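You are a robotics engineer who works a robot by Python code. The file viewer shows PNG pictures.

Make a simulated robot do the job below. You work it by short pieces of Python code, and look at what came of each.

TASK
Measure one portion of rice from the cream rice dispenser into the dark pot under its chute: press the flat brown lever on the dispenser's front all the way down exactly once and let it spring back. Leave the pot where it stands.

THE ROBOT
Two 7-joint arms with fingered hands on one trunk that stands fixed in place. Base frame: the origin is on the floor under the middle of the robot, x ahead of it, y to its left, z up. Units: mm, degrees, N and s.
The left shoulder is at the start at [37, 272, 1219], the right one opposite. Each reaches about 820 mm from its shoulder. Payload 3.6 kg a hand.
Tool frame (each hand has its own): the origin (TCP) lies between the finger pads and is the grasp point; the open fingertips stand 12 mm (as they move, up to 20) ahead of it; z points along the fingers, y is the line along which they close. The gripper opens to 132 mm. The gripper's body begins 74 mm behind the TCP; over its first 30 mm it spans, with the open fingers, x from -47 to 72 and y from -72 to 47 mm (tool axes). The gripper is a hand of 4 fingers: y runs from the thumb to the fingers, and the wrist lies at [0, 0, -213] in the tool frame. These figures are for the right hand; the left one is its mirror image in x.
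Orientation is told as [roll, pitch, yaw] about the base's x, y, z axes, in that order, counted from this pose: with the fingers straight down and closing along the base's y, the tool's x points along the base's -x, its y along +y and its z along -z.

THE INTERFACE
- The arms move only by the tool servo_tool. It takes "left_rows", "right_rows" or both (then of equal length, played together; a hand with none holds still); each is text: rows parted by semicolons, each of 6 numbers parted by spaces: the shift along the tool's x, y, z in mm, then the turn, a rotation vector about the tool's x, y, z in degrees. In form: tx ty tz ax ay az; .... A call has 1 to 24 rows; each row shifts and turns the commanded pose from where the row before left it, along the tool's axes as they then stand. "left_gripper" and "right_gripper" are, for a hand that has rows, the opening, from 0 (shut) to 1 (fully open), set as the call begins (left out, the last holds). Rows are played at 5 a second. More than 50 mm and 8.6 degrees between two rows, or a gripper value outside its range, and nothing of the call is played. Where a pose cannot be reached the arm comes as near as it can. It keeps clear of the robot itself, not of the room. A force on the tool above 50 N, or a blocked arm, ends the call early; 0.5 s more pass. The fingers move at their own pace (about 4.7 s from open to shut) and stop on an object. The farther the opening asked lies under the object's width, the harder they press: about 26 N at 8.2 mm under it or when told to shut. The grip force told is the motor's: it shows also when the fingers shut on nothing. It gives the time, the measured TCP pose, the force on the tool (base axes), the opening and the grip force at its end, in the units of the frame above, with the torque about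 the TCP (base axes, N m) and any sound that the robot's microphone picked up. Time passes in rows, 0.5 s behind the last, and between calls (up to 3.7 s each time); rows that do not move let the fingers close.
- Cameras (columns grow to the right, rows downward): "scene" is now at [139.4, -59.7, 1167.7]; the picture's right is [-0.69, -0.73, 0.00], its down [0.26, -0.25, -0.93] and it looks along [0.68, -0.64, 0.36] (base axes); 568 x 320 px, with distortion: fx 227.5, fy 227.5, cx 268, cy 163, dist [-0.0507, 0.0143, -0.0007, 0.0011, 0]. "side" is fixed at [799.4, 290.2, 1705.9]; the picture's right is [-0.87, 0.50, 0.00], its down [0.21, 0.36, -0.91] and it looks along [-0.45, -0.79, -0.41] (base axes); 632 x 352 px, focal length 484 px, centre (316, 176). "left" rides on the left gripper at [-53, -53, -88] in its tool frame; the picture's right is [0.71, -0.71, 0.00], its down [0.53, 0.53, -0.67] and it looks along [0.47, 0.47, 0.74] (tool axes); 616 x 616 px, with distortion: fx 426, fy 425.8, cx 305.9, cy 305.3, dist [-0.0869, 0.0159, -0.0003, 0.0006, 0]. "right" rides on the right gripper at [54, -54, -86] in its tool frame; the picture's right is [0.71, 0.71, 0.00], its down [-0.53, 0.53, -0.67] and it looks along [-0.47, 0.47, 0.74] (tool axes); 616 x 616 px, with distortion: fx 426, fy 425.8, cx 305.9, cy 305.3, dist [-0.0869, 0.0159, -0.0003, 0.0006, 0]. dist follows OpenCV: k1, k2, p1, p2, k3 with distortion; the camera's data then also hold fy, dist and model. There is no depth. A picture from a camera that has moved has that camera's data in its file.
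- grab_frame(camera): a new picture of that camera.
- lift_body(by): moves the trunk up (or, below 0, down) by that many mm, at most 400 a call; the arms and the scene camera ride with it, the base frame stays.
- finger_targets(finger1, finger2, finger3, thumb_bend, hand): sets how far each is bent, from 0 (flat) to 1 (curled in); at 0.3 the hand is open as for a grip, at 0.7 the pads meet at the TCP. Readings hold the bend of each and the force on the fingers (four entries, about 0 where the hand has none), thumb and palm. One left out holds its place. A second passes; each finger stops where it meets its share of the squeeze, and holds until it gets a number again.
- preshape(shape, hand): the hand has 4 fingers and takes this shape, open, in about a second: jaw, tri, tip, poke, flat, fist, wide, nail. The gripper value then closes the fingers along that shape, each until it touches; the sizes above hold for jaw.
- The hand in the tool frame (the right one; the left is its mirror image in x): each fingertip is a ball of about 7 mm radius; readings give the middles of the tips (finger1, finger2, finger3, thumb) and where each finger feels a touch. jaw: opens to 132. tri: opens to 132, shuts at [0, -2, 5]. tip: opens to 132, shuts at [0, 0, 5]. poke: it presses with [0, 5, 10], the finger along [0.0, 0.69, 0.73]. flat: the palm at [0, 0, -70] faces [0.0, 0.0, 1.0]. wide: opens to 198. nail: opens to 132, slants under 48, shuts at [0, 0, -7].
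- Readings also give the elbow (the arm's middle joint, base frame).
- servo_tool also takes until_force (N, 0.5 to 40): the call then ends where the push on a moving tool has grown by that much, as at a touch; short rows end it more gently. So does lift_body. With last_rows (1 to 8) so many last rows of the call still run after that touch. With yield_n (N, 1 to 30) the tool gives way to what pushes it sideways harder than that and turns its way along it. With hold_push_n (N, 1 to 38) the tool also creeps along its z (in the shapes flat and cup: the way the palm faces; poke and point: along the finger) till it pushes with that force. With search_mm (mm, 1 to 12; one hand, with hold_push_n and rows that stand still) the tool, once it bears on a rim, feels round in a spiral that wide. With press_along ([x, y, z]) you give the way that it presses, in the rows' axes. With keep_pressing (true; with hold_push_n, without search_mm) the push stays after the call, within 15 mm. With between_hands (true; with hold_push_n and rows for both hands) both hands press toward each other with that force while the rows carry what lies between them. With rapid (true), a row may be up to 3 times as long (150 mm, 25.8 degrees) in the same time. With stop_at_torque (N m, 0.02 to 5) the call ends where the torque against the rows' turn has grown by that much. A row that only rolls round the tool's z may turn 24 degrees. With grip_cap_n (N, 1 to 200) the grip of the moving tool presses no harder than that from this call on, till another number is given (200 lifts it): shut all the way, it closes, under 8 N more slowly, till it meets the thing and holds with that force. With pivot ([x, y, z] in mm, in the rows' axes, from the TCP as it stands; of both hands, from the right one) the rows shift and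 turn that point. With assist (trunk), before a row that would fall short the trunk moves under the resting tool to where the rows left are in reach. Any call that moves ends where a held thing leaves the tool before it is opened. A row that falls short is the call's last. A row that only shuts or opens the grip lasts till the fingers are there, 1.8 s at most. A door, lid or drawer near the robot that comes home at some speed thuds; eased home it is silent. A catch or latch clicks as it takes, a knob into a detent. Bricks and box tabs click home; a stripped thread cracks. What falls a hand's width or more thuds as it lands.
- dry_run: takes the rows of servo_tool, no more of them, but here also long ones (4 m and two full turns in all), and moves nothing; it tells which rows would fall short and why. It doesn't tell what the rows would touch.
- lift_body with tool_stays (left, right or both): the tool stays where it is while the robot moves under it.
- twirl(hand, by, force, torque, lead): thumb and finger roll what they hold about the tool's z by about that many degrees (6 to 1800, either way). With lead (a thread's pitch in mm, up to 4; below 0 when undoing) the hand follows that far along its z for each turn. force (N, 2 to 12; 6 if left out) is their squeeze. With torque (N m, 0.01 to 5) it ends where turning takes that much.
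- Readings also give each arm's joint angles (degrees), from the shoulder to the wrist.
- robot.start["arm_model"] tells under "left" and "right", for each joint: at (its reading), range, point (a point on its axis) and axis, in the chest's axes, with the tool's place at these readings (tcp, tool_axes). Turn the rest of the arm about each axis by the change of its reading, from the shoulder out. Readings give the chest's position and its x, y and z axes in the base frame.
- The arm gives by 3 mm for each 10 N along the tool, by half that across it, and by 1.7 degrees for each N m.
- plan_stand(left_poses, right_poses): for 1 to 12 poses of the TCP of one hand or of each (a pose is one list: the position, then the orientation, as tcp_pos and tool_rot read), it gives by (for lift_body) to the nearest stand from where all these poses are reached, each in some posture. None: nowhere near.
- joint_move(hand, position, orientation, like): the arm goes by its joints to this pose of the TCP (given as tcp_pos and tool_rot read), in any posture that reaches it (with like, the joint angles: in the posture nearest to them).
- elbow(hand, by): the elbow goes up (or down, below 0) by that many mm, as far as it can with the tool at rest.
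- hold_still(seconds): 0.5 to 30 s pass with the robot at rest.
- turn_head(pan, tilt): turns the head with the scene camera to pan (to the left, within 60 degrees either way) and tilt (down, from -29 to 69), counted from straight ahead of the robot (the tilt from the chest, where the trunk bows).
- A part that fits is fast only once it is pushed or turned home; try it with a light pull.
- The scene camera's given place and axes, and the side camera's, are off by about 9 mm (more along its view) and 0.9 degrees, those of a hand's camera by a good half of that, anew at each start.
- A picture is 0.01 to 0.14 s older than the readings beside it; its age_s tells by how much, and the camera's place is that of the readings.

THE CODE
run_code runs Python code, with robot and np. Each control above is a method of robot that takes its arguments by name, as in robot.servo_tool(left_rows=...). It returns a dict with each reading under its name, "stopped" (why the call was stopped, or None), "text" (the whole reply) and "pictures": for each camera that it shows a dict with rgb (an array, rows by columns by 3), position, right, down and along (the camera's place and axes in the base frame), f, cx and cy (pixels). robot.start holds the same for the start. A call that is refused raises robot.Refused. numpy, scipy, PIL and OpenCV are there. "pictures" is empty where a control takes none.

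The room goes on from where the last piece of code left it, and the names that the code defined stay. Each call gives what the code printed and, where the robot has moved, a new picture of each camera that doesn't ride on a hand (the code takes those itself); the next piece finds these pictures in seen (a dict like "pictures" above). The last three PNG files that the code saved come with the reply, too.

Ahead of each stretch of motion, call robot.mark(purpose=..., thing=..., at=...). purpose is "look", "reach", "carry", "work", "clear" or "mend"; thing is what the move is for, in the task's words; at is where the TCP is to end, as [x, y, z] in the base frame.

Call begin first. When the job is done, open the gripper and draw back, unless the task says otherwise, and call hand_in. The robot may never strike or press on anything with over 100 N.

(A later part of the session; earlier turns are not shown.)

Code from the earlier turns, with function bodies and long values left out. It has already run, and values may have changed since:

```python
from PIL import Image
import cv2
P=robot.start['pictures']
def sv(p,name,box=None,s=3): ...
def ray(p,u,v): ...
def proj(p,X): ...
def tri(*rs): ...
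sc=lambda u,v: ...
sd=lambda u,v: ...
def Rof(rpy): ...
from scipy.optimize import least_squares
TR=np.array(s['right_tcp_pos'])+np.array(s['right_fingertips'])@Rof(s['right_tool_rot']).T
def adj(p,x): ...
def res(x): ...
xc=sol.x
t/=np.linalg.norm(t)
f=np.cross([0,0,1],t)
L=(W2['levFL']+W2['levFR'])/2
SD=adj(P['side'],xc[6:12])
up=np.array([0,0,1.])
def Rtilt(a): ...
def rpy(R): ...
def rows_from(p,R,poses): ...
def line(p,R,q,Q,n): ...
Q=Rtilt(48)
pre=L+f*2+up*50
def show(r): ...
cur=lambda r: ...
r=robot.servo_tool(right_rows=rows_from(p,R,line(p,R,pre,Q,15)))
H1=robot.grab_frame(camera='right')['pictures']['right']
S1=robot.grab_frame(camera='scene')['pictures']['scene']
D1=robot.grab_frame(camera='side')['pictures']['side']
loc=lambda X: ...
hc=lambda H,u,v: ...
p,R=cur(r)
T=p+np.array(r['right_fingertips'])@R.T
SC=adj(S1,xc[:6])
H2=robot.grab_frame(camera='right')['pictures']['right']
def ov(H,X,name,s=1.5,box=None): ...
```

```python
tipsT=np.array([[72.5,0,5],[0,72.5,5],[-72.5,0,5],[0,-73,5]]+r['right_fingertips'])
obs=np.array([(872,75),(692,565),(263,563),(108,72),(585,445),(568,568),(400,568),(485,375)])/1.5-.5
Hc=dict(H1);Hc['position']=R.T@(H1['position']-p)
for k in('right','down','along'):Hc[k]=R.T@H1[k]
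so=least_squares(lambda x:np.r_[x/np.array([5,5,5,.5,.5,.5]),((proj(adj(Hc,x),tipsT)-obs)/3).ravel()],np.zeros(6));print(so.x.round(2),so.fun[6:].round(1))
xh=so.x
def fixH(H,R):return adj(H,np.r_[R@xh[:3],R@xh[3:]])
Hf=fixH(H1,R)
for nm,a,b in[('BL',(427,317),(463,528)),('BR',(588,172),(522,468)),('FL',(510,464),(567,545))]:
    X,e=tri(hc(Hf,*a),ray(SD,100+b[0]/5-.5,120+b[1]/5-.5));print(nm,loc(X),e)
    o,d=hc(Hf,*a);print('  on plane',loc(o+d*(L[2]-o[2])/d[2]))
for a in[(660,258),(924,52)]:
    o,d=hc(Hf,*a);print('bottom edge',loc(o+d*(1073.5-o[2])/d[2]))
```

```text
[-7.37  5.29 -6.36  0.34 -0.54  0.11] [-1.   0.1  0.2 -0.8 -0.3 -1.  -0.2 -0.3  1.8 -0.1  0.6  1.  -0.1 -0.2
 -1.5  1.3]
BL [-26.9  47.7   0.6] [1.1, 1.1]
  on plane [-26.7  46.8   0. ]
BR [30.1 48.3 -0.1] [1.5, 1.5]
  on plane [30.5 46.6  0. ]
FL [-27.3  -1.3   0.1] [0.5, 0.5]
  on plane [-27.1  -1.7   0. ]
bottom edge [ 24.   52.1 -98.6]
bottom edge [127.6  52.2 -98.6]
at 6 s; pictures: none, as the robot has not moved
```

```python
at=lambda a,b,c:L+t*a+f*b+up*c
cmd=pre.copy()
g=at(1,14,20)
robot.mark(purpose='reach',thing='flat brown lever',at=g.round(1).tolist())
p,R=cur(r)
r=robot.servo_tool(right_rows=rows_from(p,R,[(at(0,5,46),Q),(at(.5,10.5,37),Q),(at(1,13.5,27),Q),(g,Q)]))
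p,R=cur(r);print(loc(p),r['right_contact_force'],r['stopped'])
g=at(1,14,-6)
robot.mark(purpose='work',thing='flat brown lever',at=g.round(1).tolist())
r=robot.servo_tool(right_rows=rows_from(p,R,[(p+(g-p)*(i+1)/6,R) for i in range(6)]),until_force=18)
show(r);p,R=cur(r);print(loc(p))
def look():
    global H,S,D
    H=robot.grab_frame(camera='right')['pictures']['right'];sv(H,'c.png',None,1.5)
    S=robot.grab_frame(camera='scene')['pictures']['scene'];sv(S,'a.png',(240,170,420,320),6)
    D=robot.grab_frame(camera='side')['pictures']['side'];sv(D,'b.png',(140,170,290,320),7)
look()
```

```text
[ 0.3 13.8 20.6] [0.1, -0.5, -0.1] None
stopped None
t: 8.6
right_tcp_pos: [535.6, -634.0, 1166.0]
right_tool_rot: [-48.3, -0.1, 45.1]
right_contact_force: [0.2, 0.6, 3.5]
right_ft_torque: [-0.01, -0.05, -0.01]
right_opening: 0.1
right_gripper_force: 0.2
right_shape: poke
right_bend: [0.77, 0.76, 0.77, 0.9]
right_finger forces: [0.0, 0.1, 0.0, 0.1, 3.7, 0.1]
right_fingertips: [[19.2, 0.3, -27.9], [-0.2, 20.3, -26.9], [-18.9, 0.3, -26.8], [0.4, 0.4, 6.0]]
right_touch: [-, -, -, [-0.1, 0.4, 11.2]]
right_joint angles: [136.7, 34.5, 146.5, 89.4, 64.1, 14.1, -39.9]
right_elbow: [261.3, -317.2, 1435.0]
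right joints allow a turn about the tool's z of: [220.0, -130.0]
trunk travel left (down, up): [-461.0, 215.0]
chest position: [4.8, 0.7, 1184.4]
[ 0.6 13.1 -6.1]
at 9 s; pictures: scene, side, c.png, a.png, b.png
```

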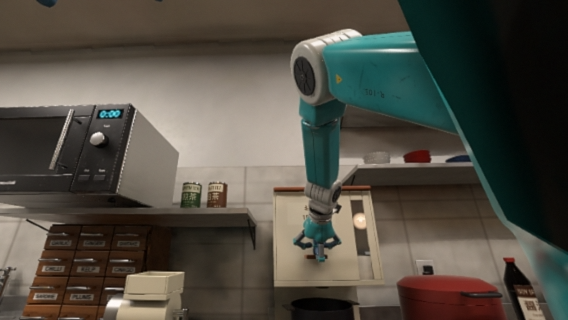

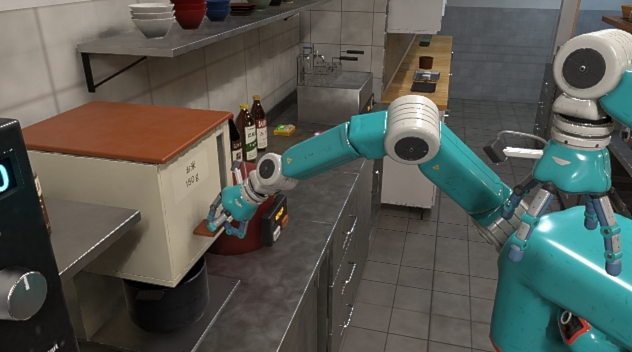

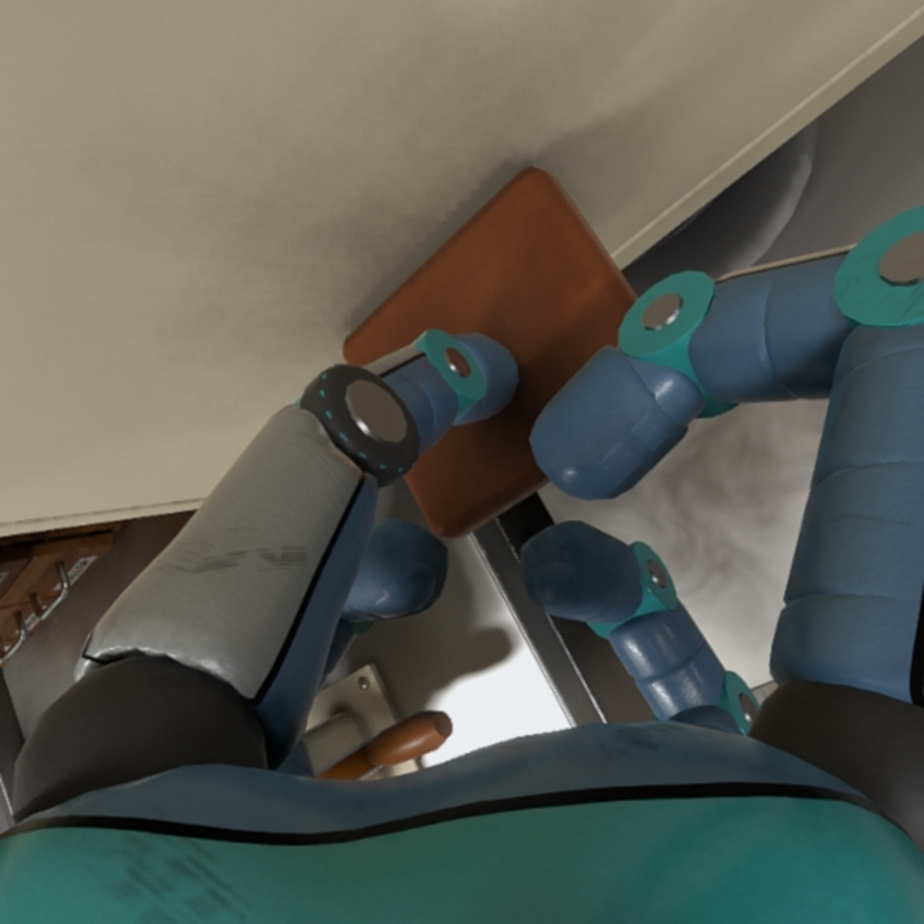

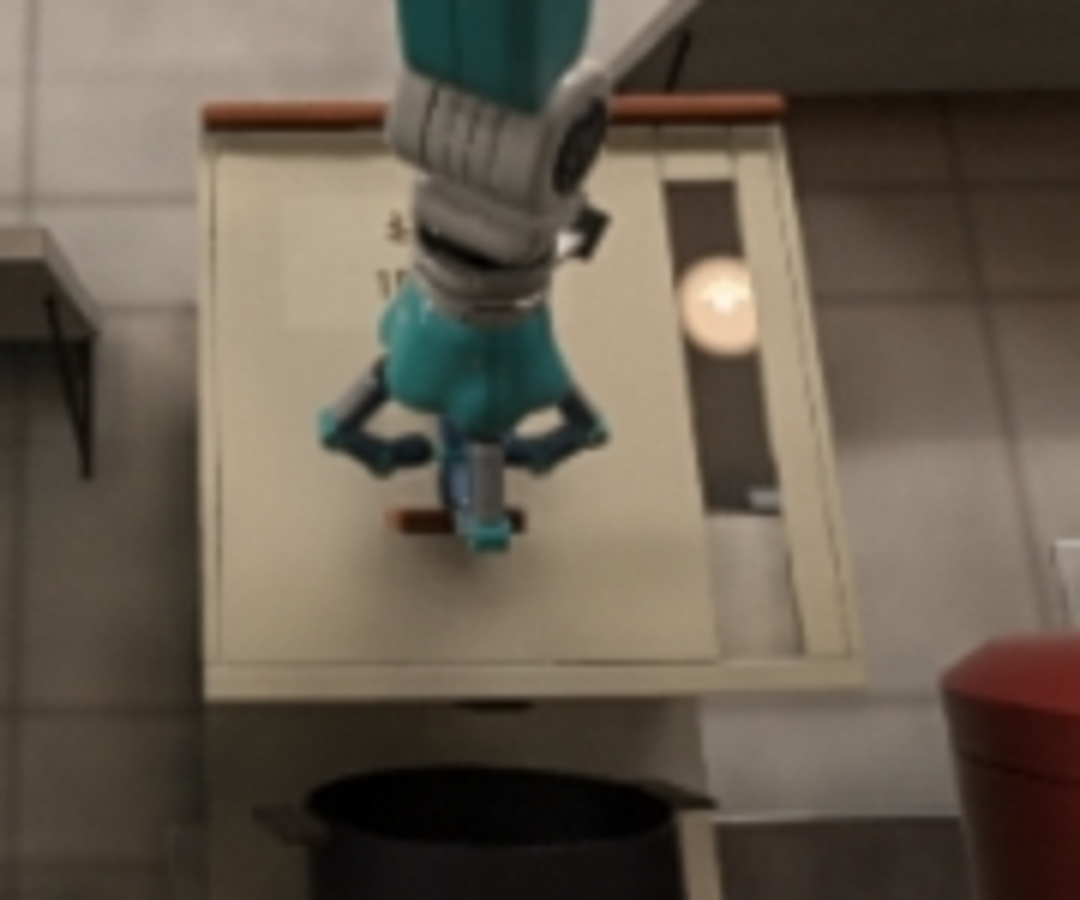

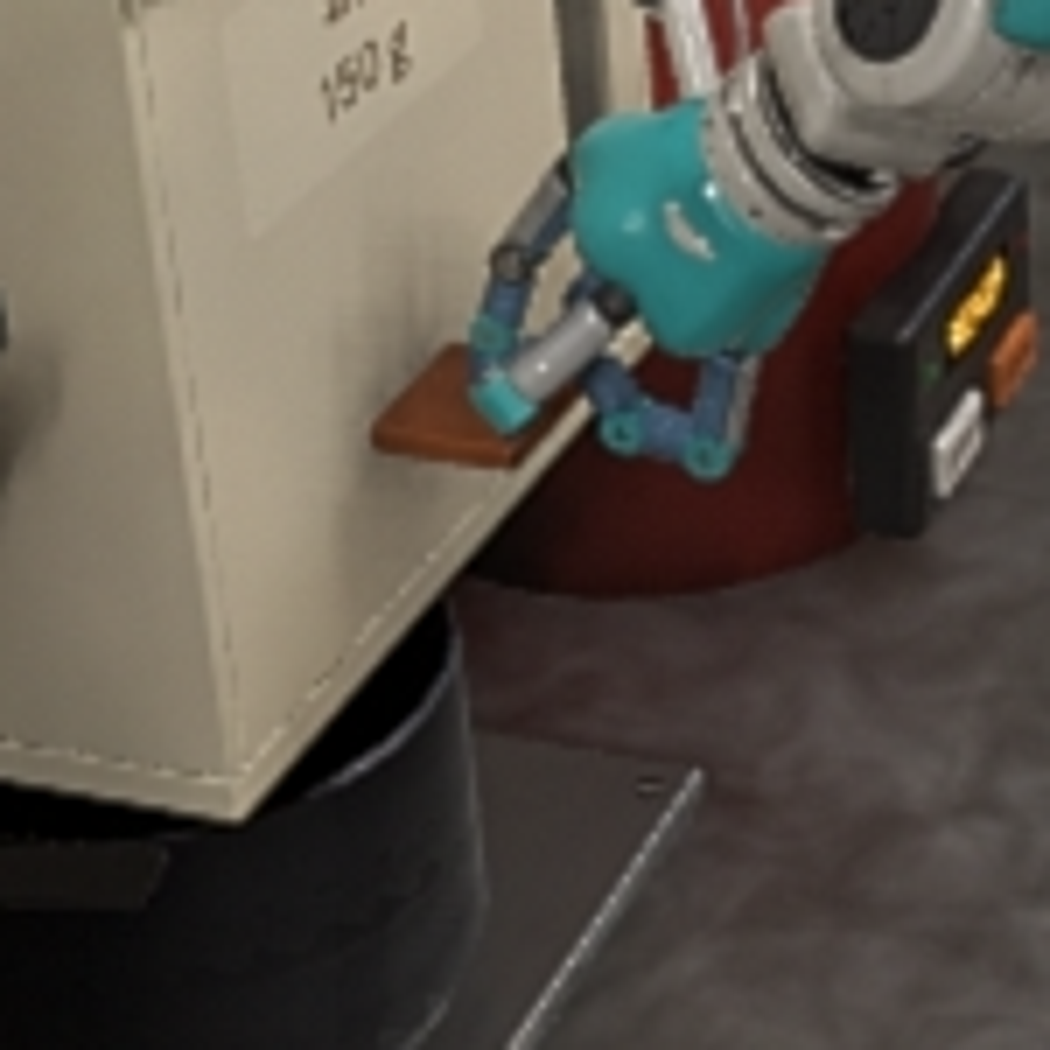

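```python
g=p-up*57.6
robot.mark(purpose='work',thing='flat brown lever',at=(p-up*25).round(1).tolist())
r=robot.servo_tool(right_rows=rows_from(p,Q,[(p+(g-p)*(i+1)/24,Q) for i in range(24)]),until_force=8)
show(r);p,R=cur(r);print(loc(p))
look()
```

```text
stopped stopped in row 17 (right hand): the force on the tool changed by as much as was asked; the commanded pose now lies on the row's line, as far along as the tool got
t: 12.4
right_tcp_pos: [535.6, -635.2, 1137.6]
right_tool_rot: [-48.8, 0.0, 45.2]
right_contact_force: [1.3, -1.1, 7.5]
right_ft_torque: [-0.04, -0.06, -0.02]
right_opening: 0.1
right_gripper_force: 0.2
right_shape: poke
right_bend: [0.77, 0.76, 0.77, 0.9]
right_finger forces: [0.0, 0.0, 0.1, 0.1, 7.2, 0.0]
right_fingertips: [[19.2, 0.3, -27.9], [-0.2, 20.3, -26.9], [-18.9, 0.3, -26.8], [0.4, 0.4, 6.0]]
right_touch: [-, -, -, [-0.6, 1.0, 12.4]]
right_joint angles: [130.5, 29.5, 142.7, 91.5, 91.1, 18.3, -60.1]
right_elbow: [286.0, -300.7, 1405.9]
right joints allow a turn about the tool's z of: [230.0, -110.0]
trunk travel left (down, up): [-461.0, 215.0]
chest position: [3.2, 1.3, 1184.5]
heard: thud
stopped in row 17 (right hand): the force on the tool changed by as much as was asked; the commanded pose now lies on the row's line, as far along as the tool got
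[  1.4  14.  -34.5]
at 12 s; pictures: scene, side, c.png, a.png, b.png
```

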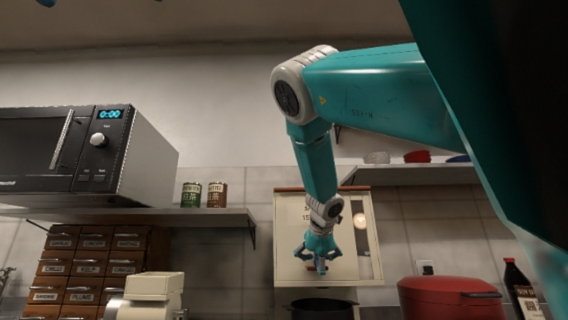

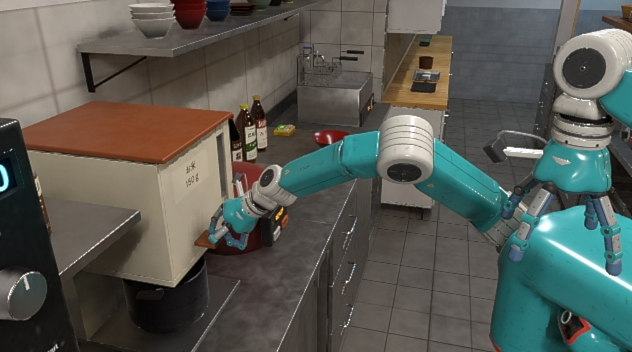

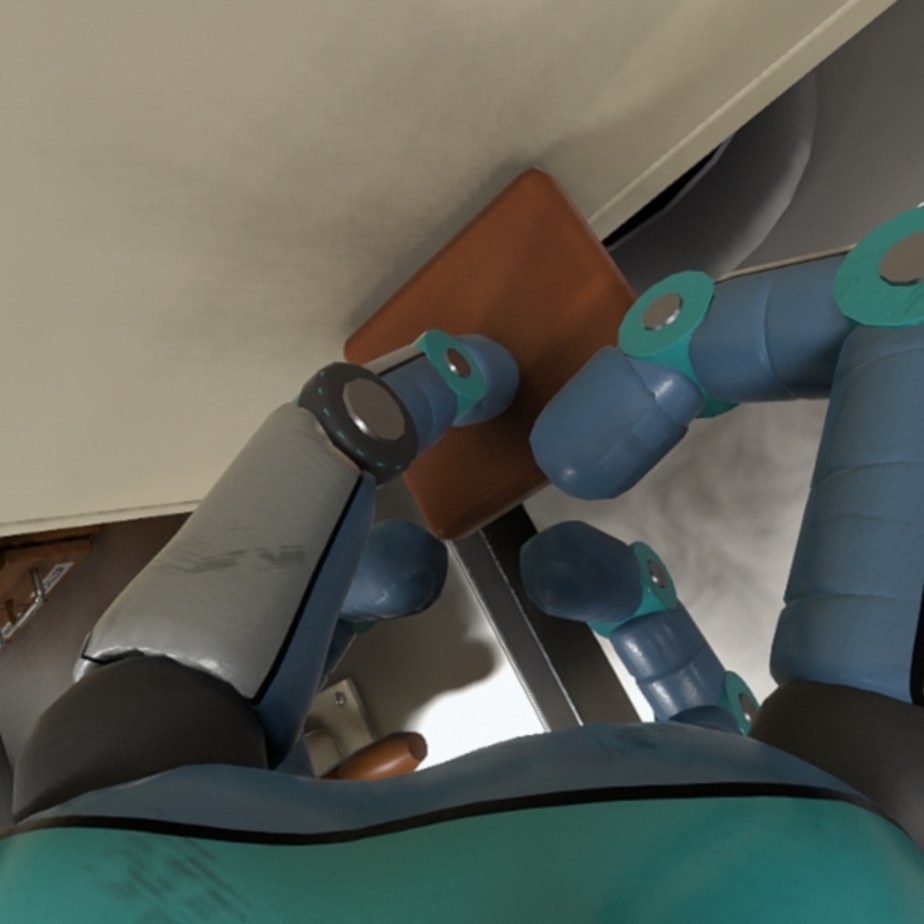

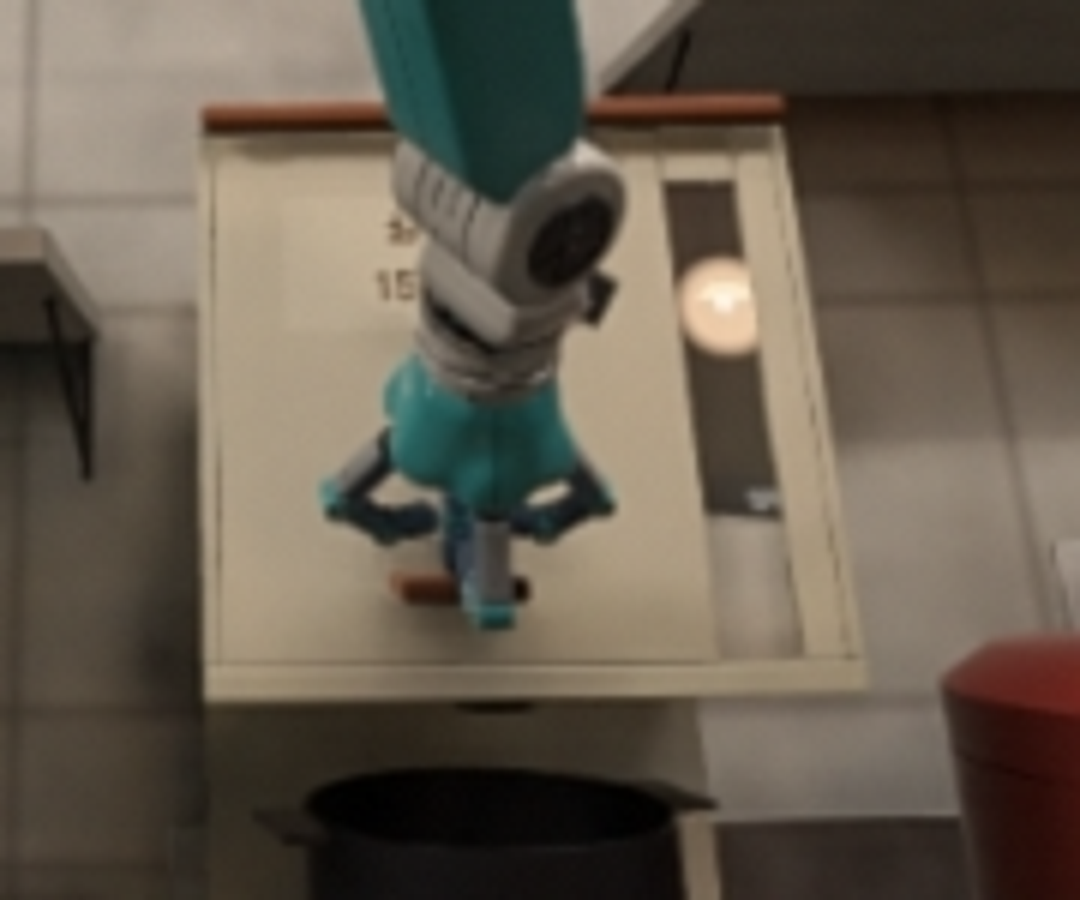

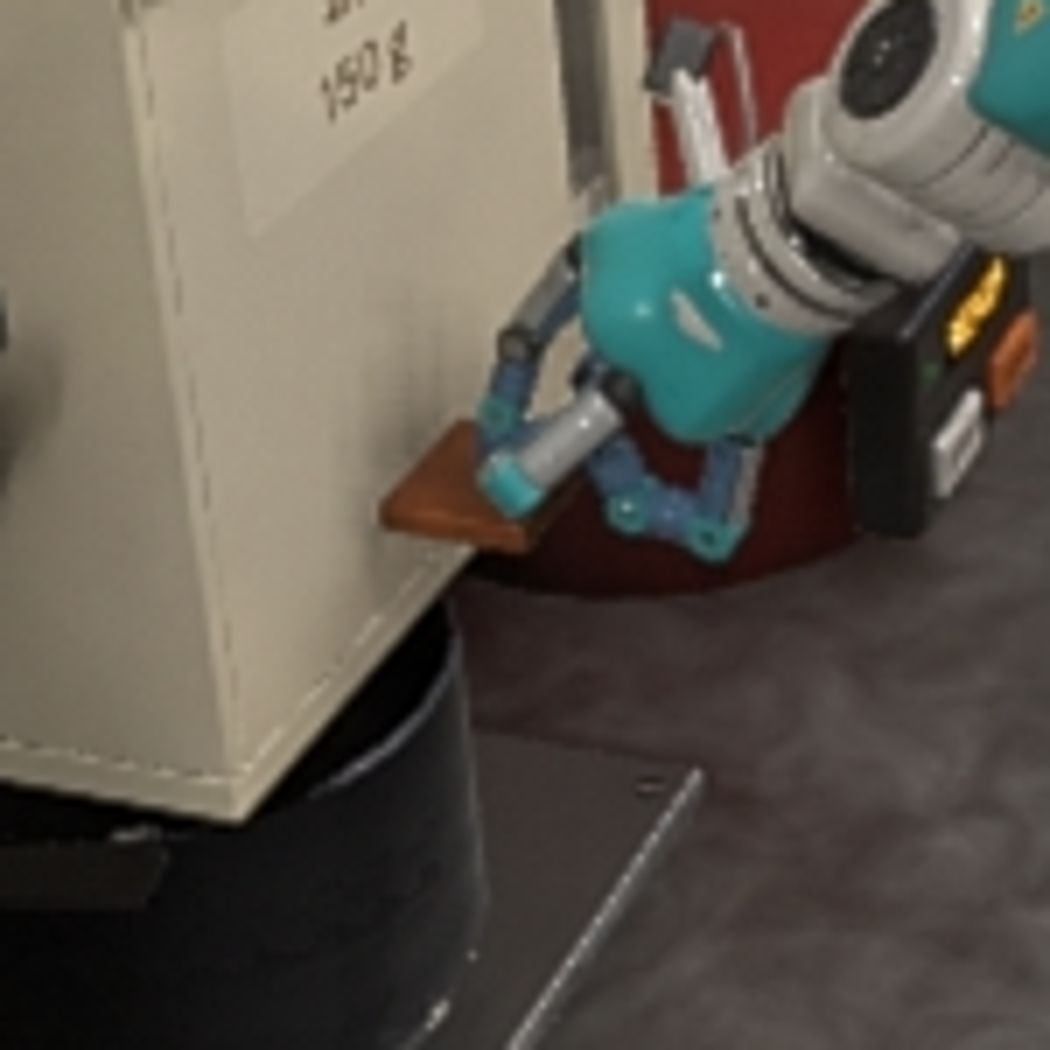

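```python
def avg(cam,n=6):
    fr=[robot.grab_frame(camera=cam)['pictures'][cam] for i in range(n)]
    q=dict(fr[-1]);q['rgb']=np.mean([x['rgb'] for x in fr],0).astype(np.uint8);return q
def br(q,g=.6):
    q=dict(q);q['rgb']=(255*(q['rgb']/255.)**g).astype(np.uint8);return q
Da=avg('side',3)
sv(br(Da),'a.png',(110,245,250,352),8)
sv(br(P['side']),'b.png',(110,245,250,352),8)
sv(br(avg('right',2)),'c.png',(380,0,616,220),4)
```

```text
at 12 s; pictures: a.png, b.png, c.png
```

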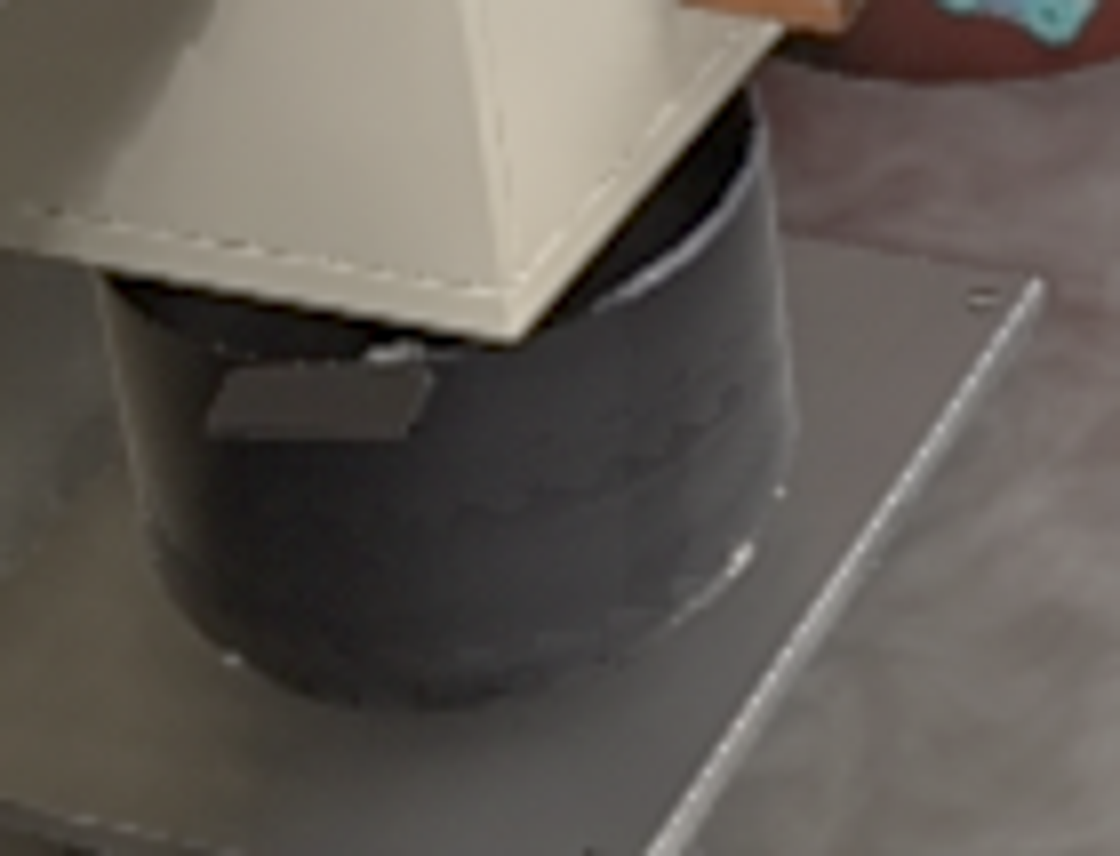

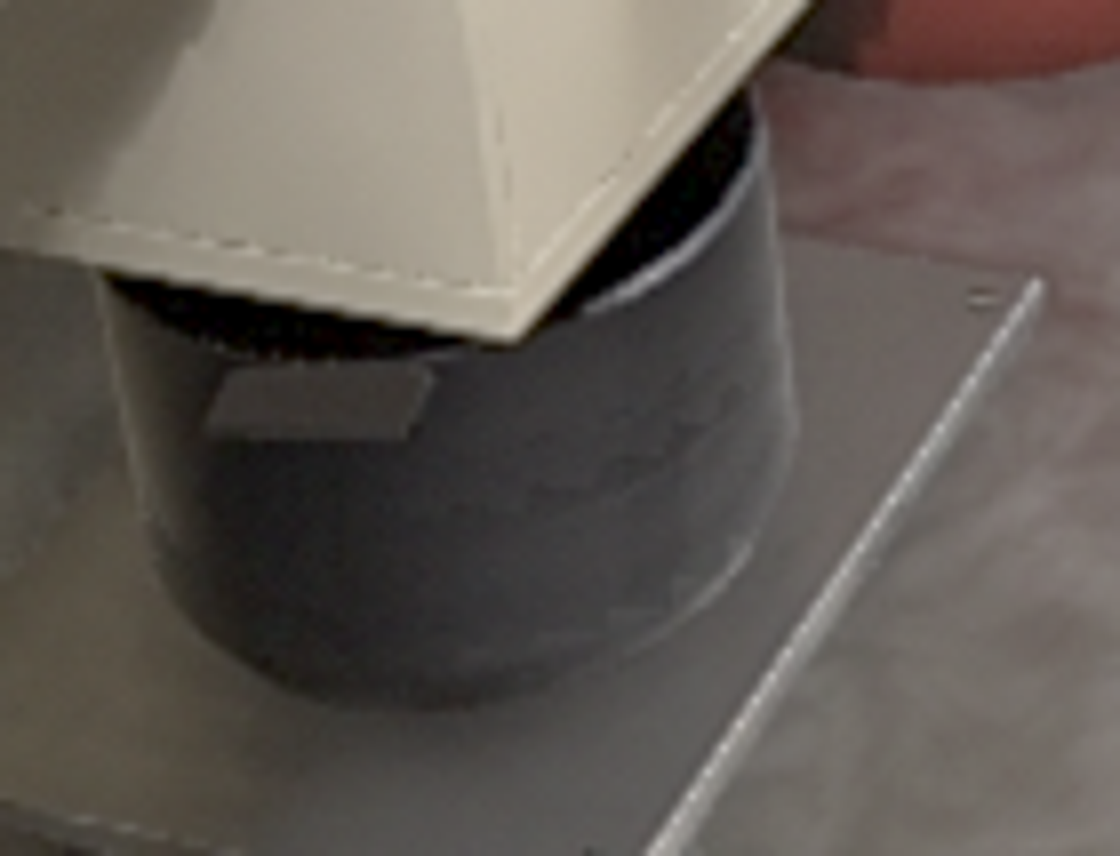

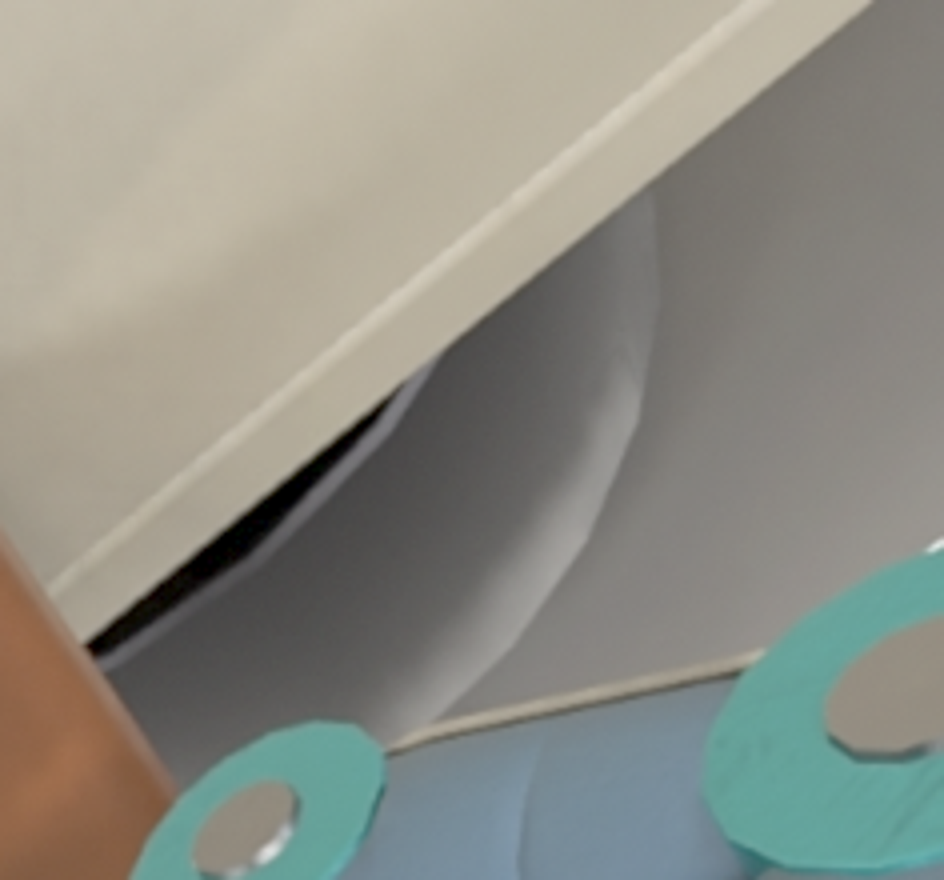

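```python
p0=p.copy()
robot.mark(purpose='work',thing='flat brown lever',at=(p-up*1).round(1).tolist())
r=robot.servo_tool(right_rows=rows_from(p,Q,[(p-up*1.5,Q),(p-up*3,Q)]))
show(r);p,R=cur(r);print(loc(p),p-p0)
```

```text
stopped None
t: 13.2
right_tcp_pos: [537.0, -636.2, 1135.2]
right_tool_rot: [-48.8, -0.1, 45.0]
right_contact_force: [0.8, -0.5, 8.8]
right_ft_torque: [-0.06, -0.02, 0.0]
right_opening: 0.1
right_gripper_force: 0.0
right_shape: poke
right_bend: [0.77, 0.76, 0.77, 0.91]
right_finger forces: [0.0, 0.1, 0.1, 0.0, 8.5, 0.1]
right_fingertips: [[19.2, 0.3, -27.9], [-0.2, 20.3, -26.9], [-18.9, 0.3, -26.8], [1.0, 0.5, 4.8]]
right_touch: [-, -, -, [-0.1, 1.6, 11.7]]
right_joint angles: [128.3, 27.2, 140.1, 91.4, 94.0, 21.4, -59.9]
right_elbow: [294.7, -289.7, 1399.1]
right joints allow a turn about the tool's z of: [230.0, -170.0]
trunk travel left (down, up): [-461.0, 215.0]
chest position: [2.9, 1.2, 1184.7]
[  1.1  15.7 -36.9] [ 1.4 -1.  -2.4]
at 13 s; pictures: scene, side
```

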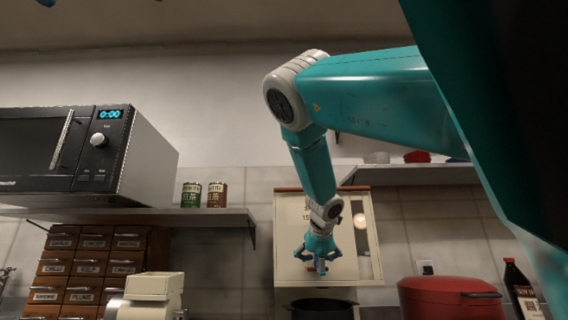

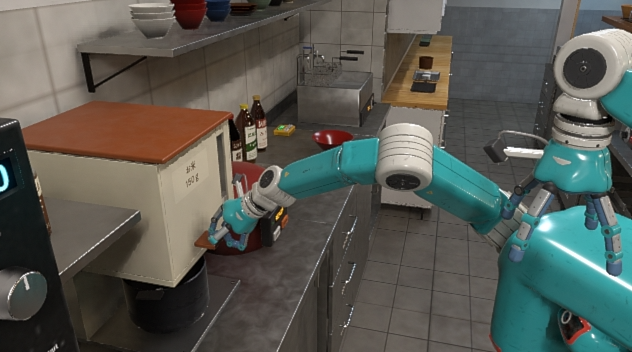

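```python
Db=avg('side',2);Sb=avg('scene',2);Hb=avg('right',1)
p0=p.copy()
robot.mark(purpose='work',thing='flat brown lever',at=(p-up*2).round(1).tolist())
r=robot.servo_tool(right_rows=rows_from(p,Q,[(p-up*2,Q),(p-up*4,Q)]),until_force=20)
show(r);p,R=cur(r);print(loc(p),p-p0)
Dc=avg('side',2);Sc=avg('scene',2);Hc2=avg('right',1)
def pair(a,b,box,s,name):
    ims=[np.array(Image.fromarray(x['rgb']).crop(box).resize(((box[2]-box[0])*s,(box[3]-box[1])*s),Image.BICUBIC)) for x in(a,b)]
    Image.fromarray(np.hstack(ims)).save(name)
pair(Db,Dc,(185,210,245,270),10,'a.png');pair(Sb,Sc,(290,240,345,290),10,'b.png');pair(Hb,Hc2,(150,50,480,400),2,'c.png')
```

```text
stopped None
t: 13.9
right_tcp_pos: [535.5, -635.0, 1135.1]
right_tool_rot: [-49.1, -0.1, 45.1]
right_contact_force: [0.3, -0.9, 12.5]
right_ft_torque: [-0.07, -0.06, -0.02]
right_opening: 0.1
right_gripper_force: 0.1
right_shape: poke
right_bend: [0.77, 0.76, 0.77, 0.9]
right_finger forces: [0.0, 0.1, 0.0, 0.1, 12.4, 0.1]
right_fingertips: [[19.2, 0.3, -27.9], [-0.2, 20.3, -26.9], [-18.9, 0.3, -26.8], [0.0, -1.2, 5.7]]
right_touch: [-, -, -, [-1.2, 0.0, 12.4]]
right_joint angles: [126.6, 25.1, 137.6, 91.9, 97.2, 24.1, -60.5]
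right_elbow: [300.7, -282.6, 1386.5]
right joints allow a turn about the tool's z of: [230.0, -170.0]
trunk travel left (down, up): [-461.0, 215.0]
chest position: [3.6, 0.7, 1184.7]
[  1.3  13.8 -37. ] [-1.5  1.2 -0.1]
at 14 s; pictures: scene, side, a.png, b.png, c.png
```

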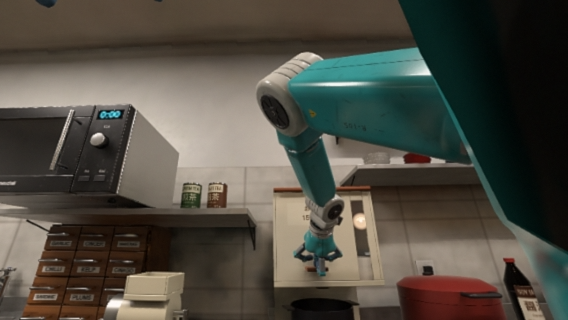

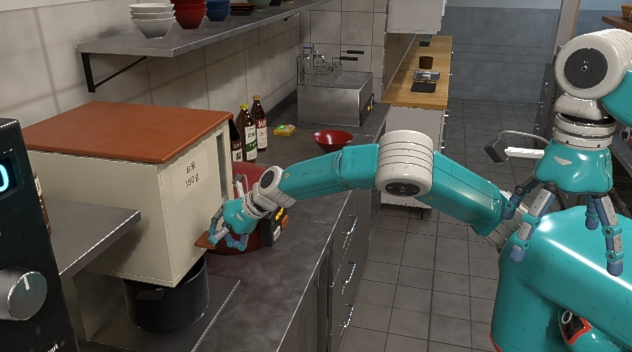

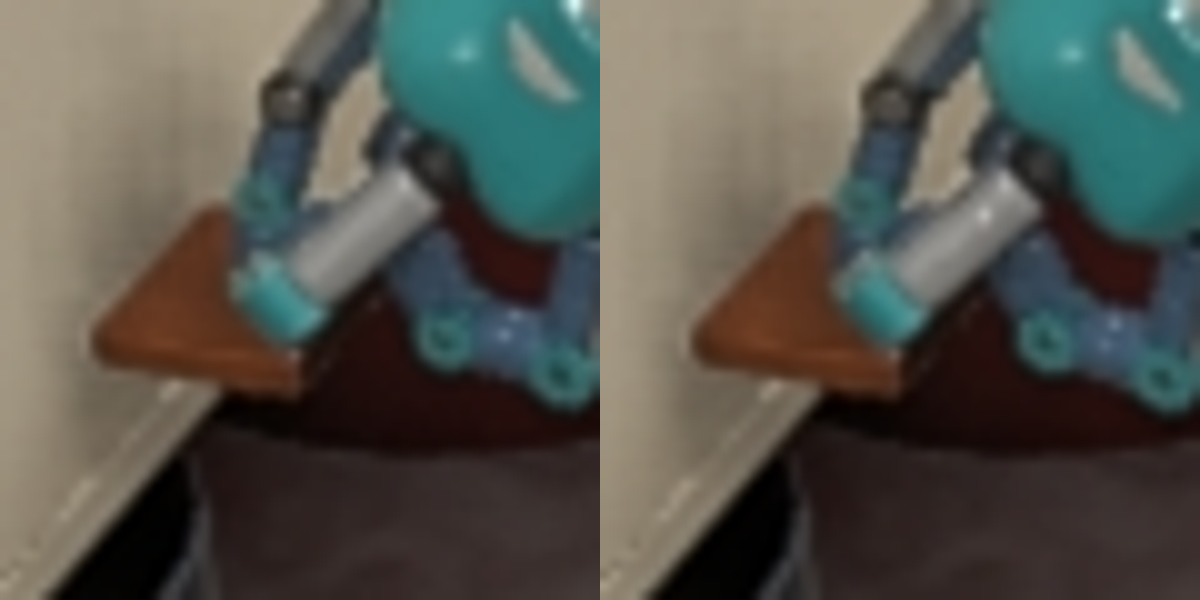

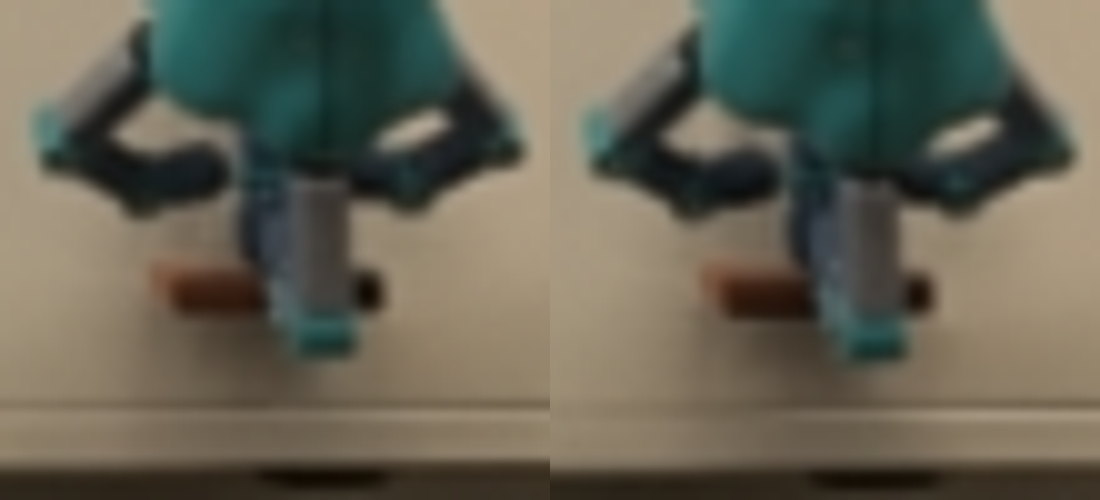

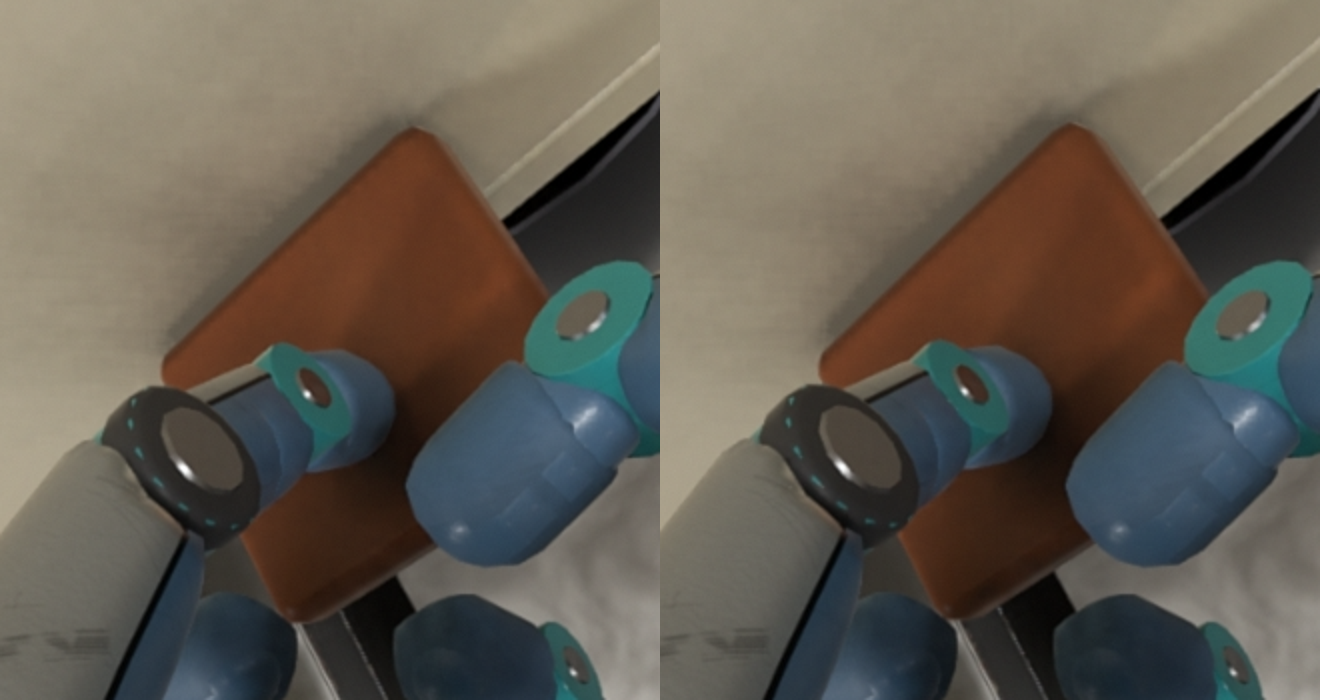

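```python
path=[(14,-36),(14,-28),(14,-17),(14,-5),(14,7),(14,20),(11,35),(0,52),(-22,70),(-52,87),(-85,102),(-113,113),(-132,119),(-140,122)]
g=at(1,*path[-1])
robot.mark(purpose='clear',thing='flat brown lever',at=g.round(1).tolist())
rows=rows_from(at(1,14,-41),Q,[(at(1,*q),Q) for q in path])
dr=robot.dry_run(right_rows=rows)['text'];print(dr)
if 'every row is in reach' in dr:
    r=robot.servo_tool(right_rows=rows);show(r);print(loc(cur(r)[0]))
    if r['stopped'] is None:
        r=robot.preshape(shape='jaw',hand='right');show(r)
Dd=avg('side',2);Sd=avg('scene',2);Hd=avg('right',1)
pair(P['side'],Dd,(110,180,260,352),5,'a.png');pair(P['scene'],Sd,(260,175,400,320),5,'b.png');sv(Hd,'c.png',None,1.5)
```

```text
every row is in reach
right fingertips at the last pose, as now bent (base frame): [[399.0, -527.0, 1307.0], [403.0, -504.0, 1293.0], [425.0, -500.0, 1307.0], [430.0, -531.0, 1286.0]]
stopped None
t: 17.2
right_tcp_pos: [429.0, -526.4, 1288.7]
right_tool_rot: [-48.2, -0.1, 45.2]
right_contact_force: [0.8, 0.6, 0.3]
right_ft_torque: [0.01, 0.02, 0.01]
right_opening: 0.1
right_gripper_force: 0.1
right_shape: poke
right_bend: [0.77, 0.76, 0.77, 0.91]
right_finger forces: [0.1, 0.0, 0.0, 0.1, 0.0, 0.1]
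right_fingertips: [[19.2, 0.3, -27.9], [-0.2, 20.3, -26.9], [-18.9, 0.3, -26.8], [0.1, -0.3, 4.3]]
right_joint angles: [156.1, 7.7, 127.9, 113.1, 65.4, 33.8, -38.3]
right_elbow: [179.9, -160.7, 1475.0]
right joints allow a turn about the tool's z of: [0.0, -170.0]
trunk travel left (down, up): [-461.0, 215.0]
chest position: [3.4, 0.7, 1184.8]
[  -0.3 -138.3  116.6]
stopped None
t: 18.1
right_tcp_pos: [429.1, -526.6, 1288.7]
right_tool_rot: [-48.0, -0.2, 45.2]
right_contact_force: [0.5, 0.0, 0.1]
right_ft_torque: [-0.01, -0.02, 0.01]
right_opening: 130.0
right_gripper_force: 0.0
right_shape: jaw
right_bend: [0.31, 0.31, 0.31, 0.31]
right_finger forces: [0.0, 0.0, 0.1, 0.0, 0.0, 0.0]
right_fingertips: [[70.5, 0.1, 6.2], [-0.1, 70.4, 6.0], [-71.3, -0.2, 5.4], [0.0, -70.9, 6.1]]
right_joint angles: [156.0, 7.8, 127.9, 113.0, 65.4, 33.9, -38.2]
right_elbow: [179.9, -160.7, 1475.0]
trunk travel left (down, up): [-461.0, 215.0]
chest position: [3.3, 0.8, 1184.8]
at 18 s; pictures: scene, side, a.png, b.png, c.png
```

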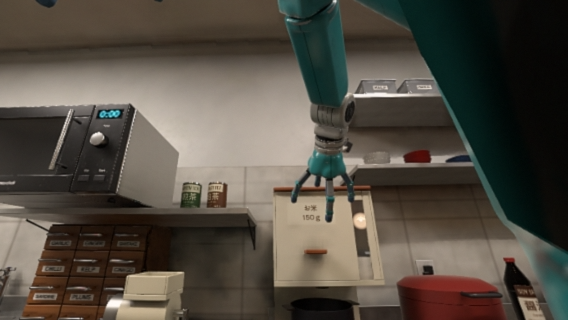

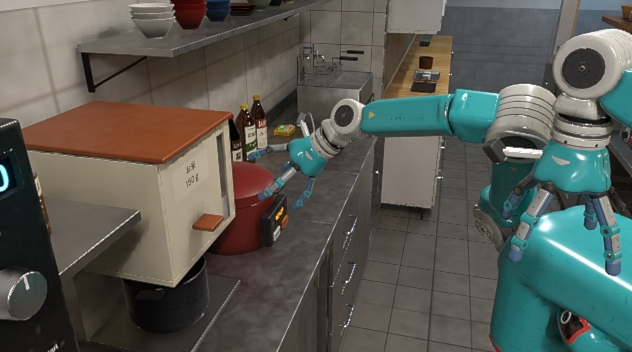

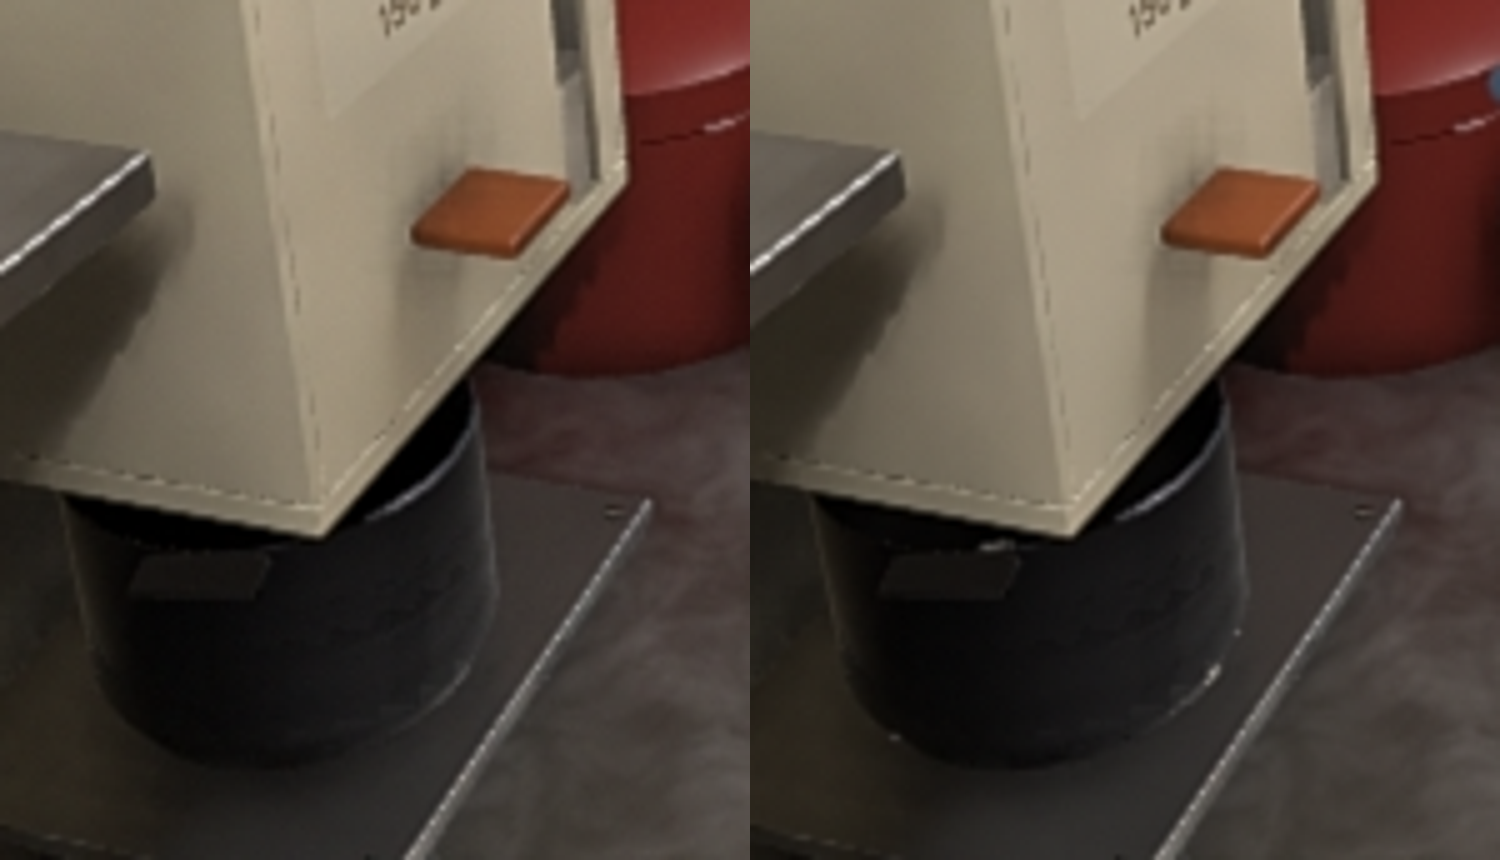

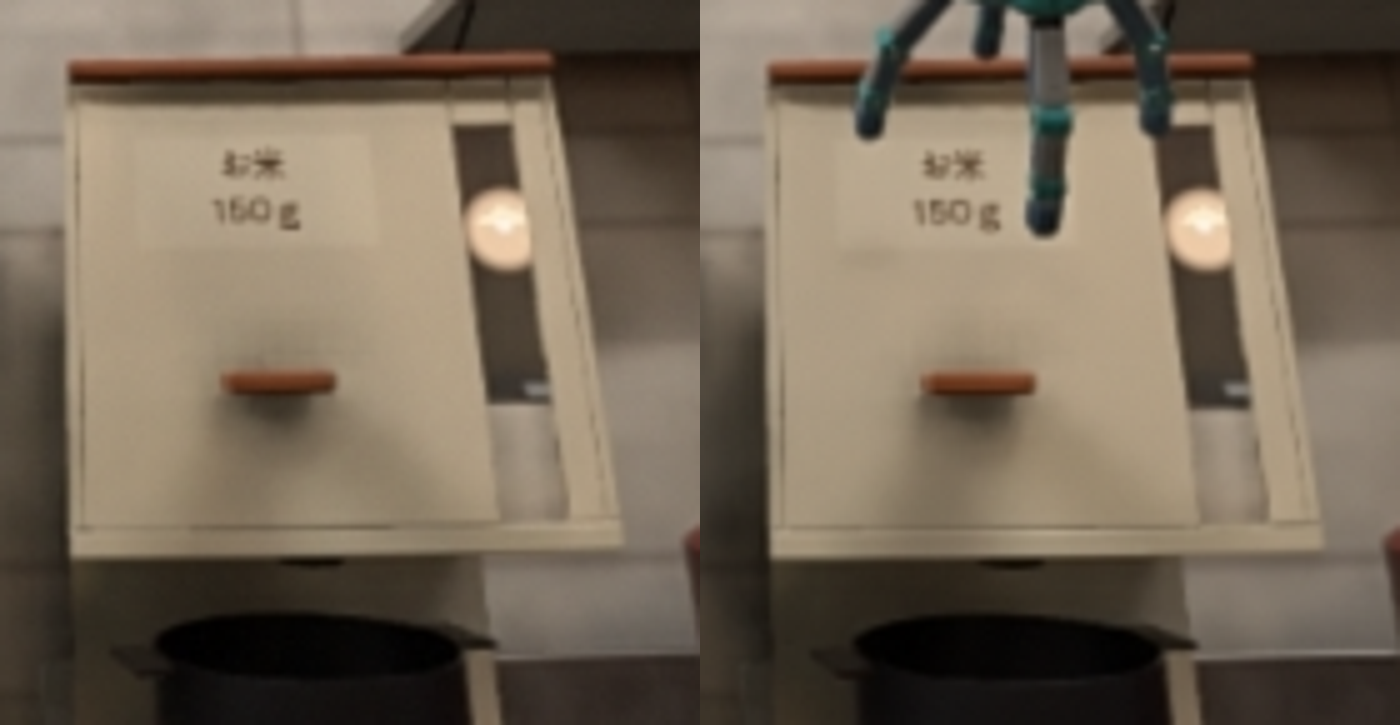

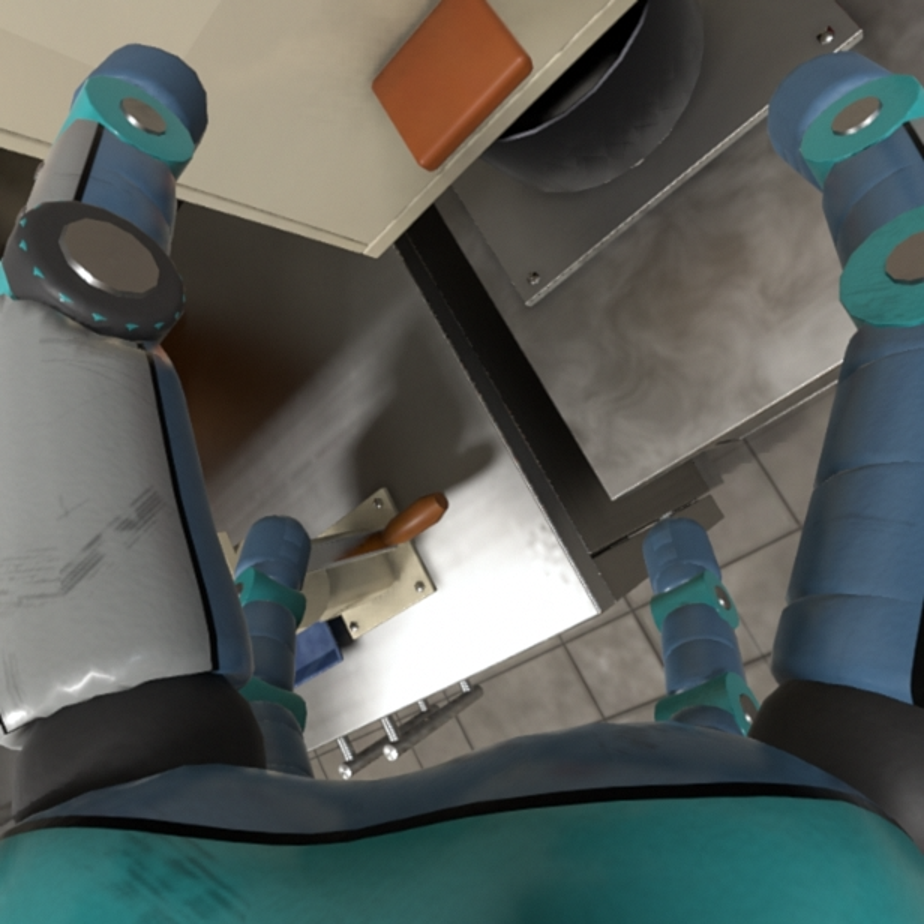

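Request:
hand_in()

```text
Handed in.
```

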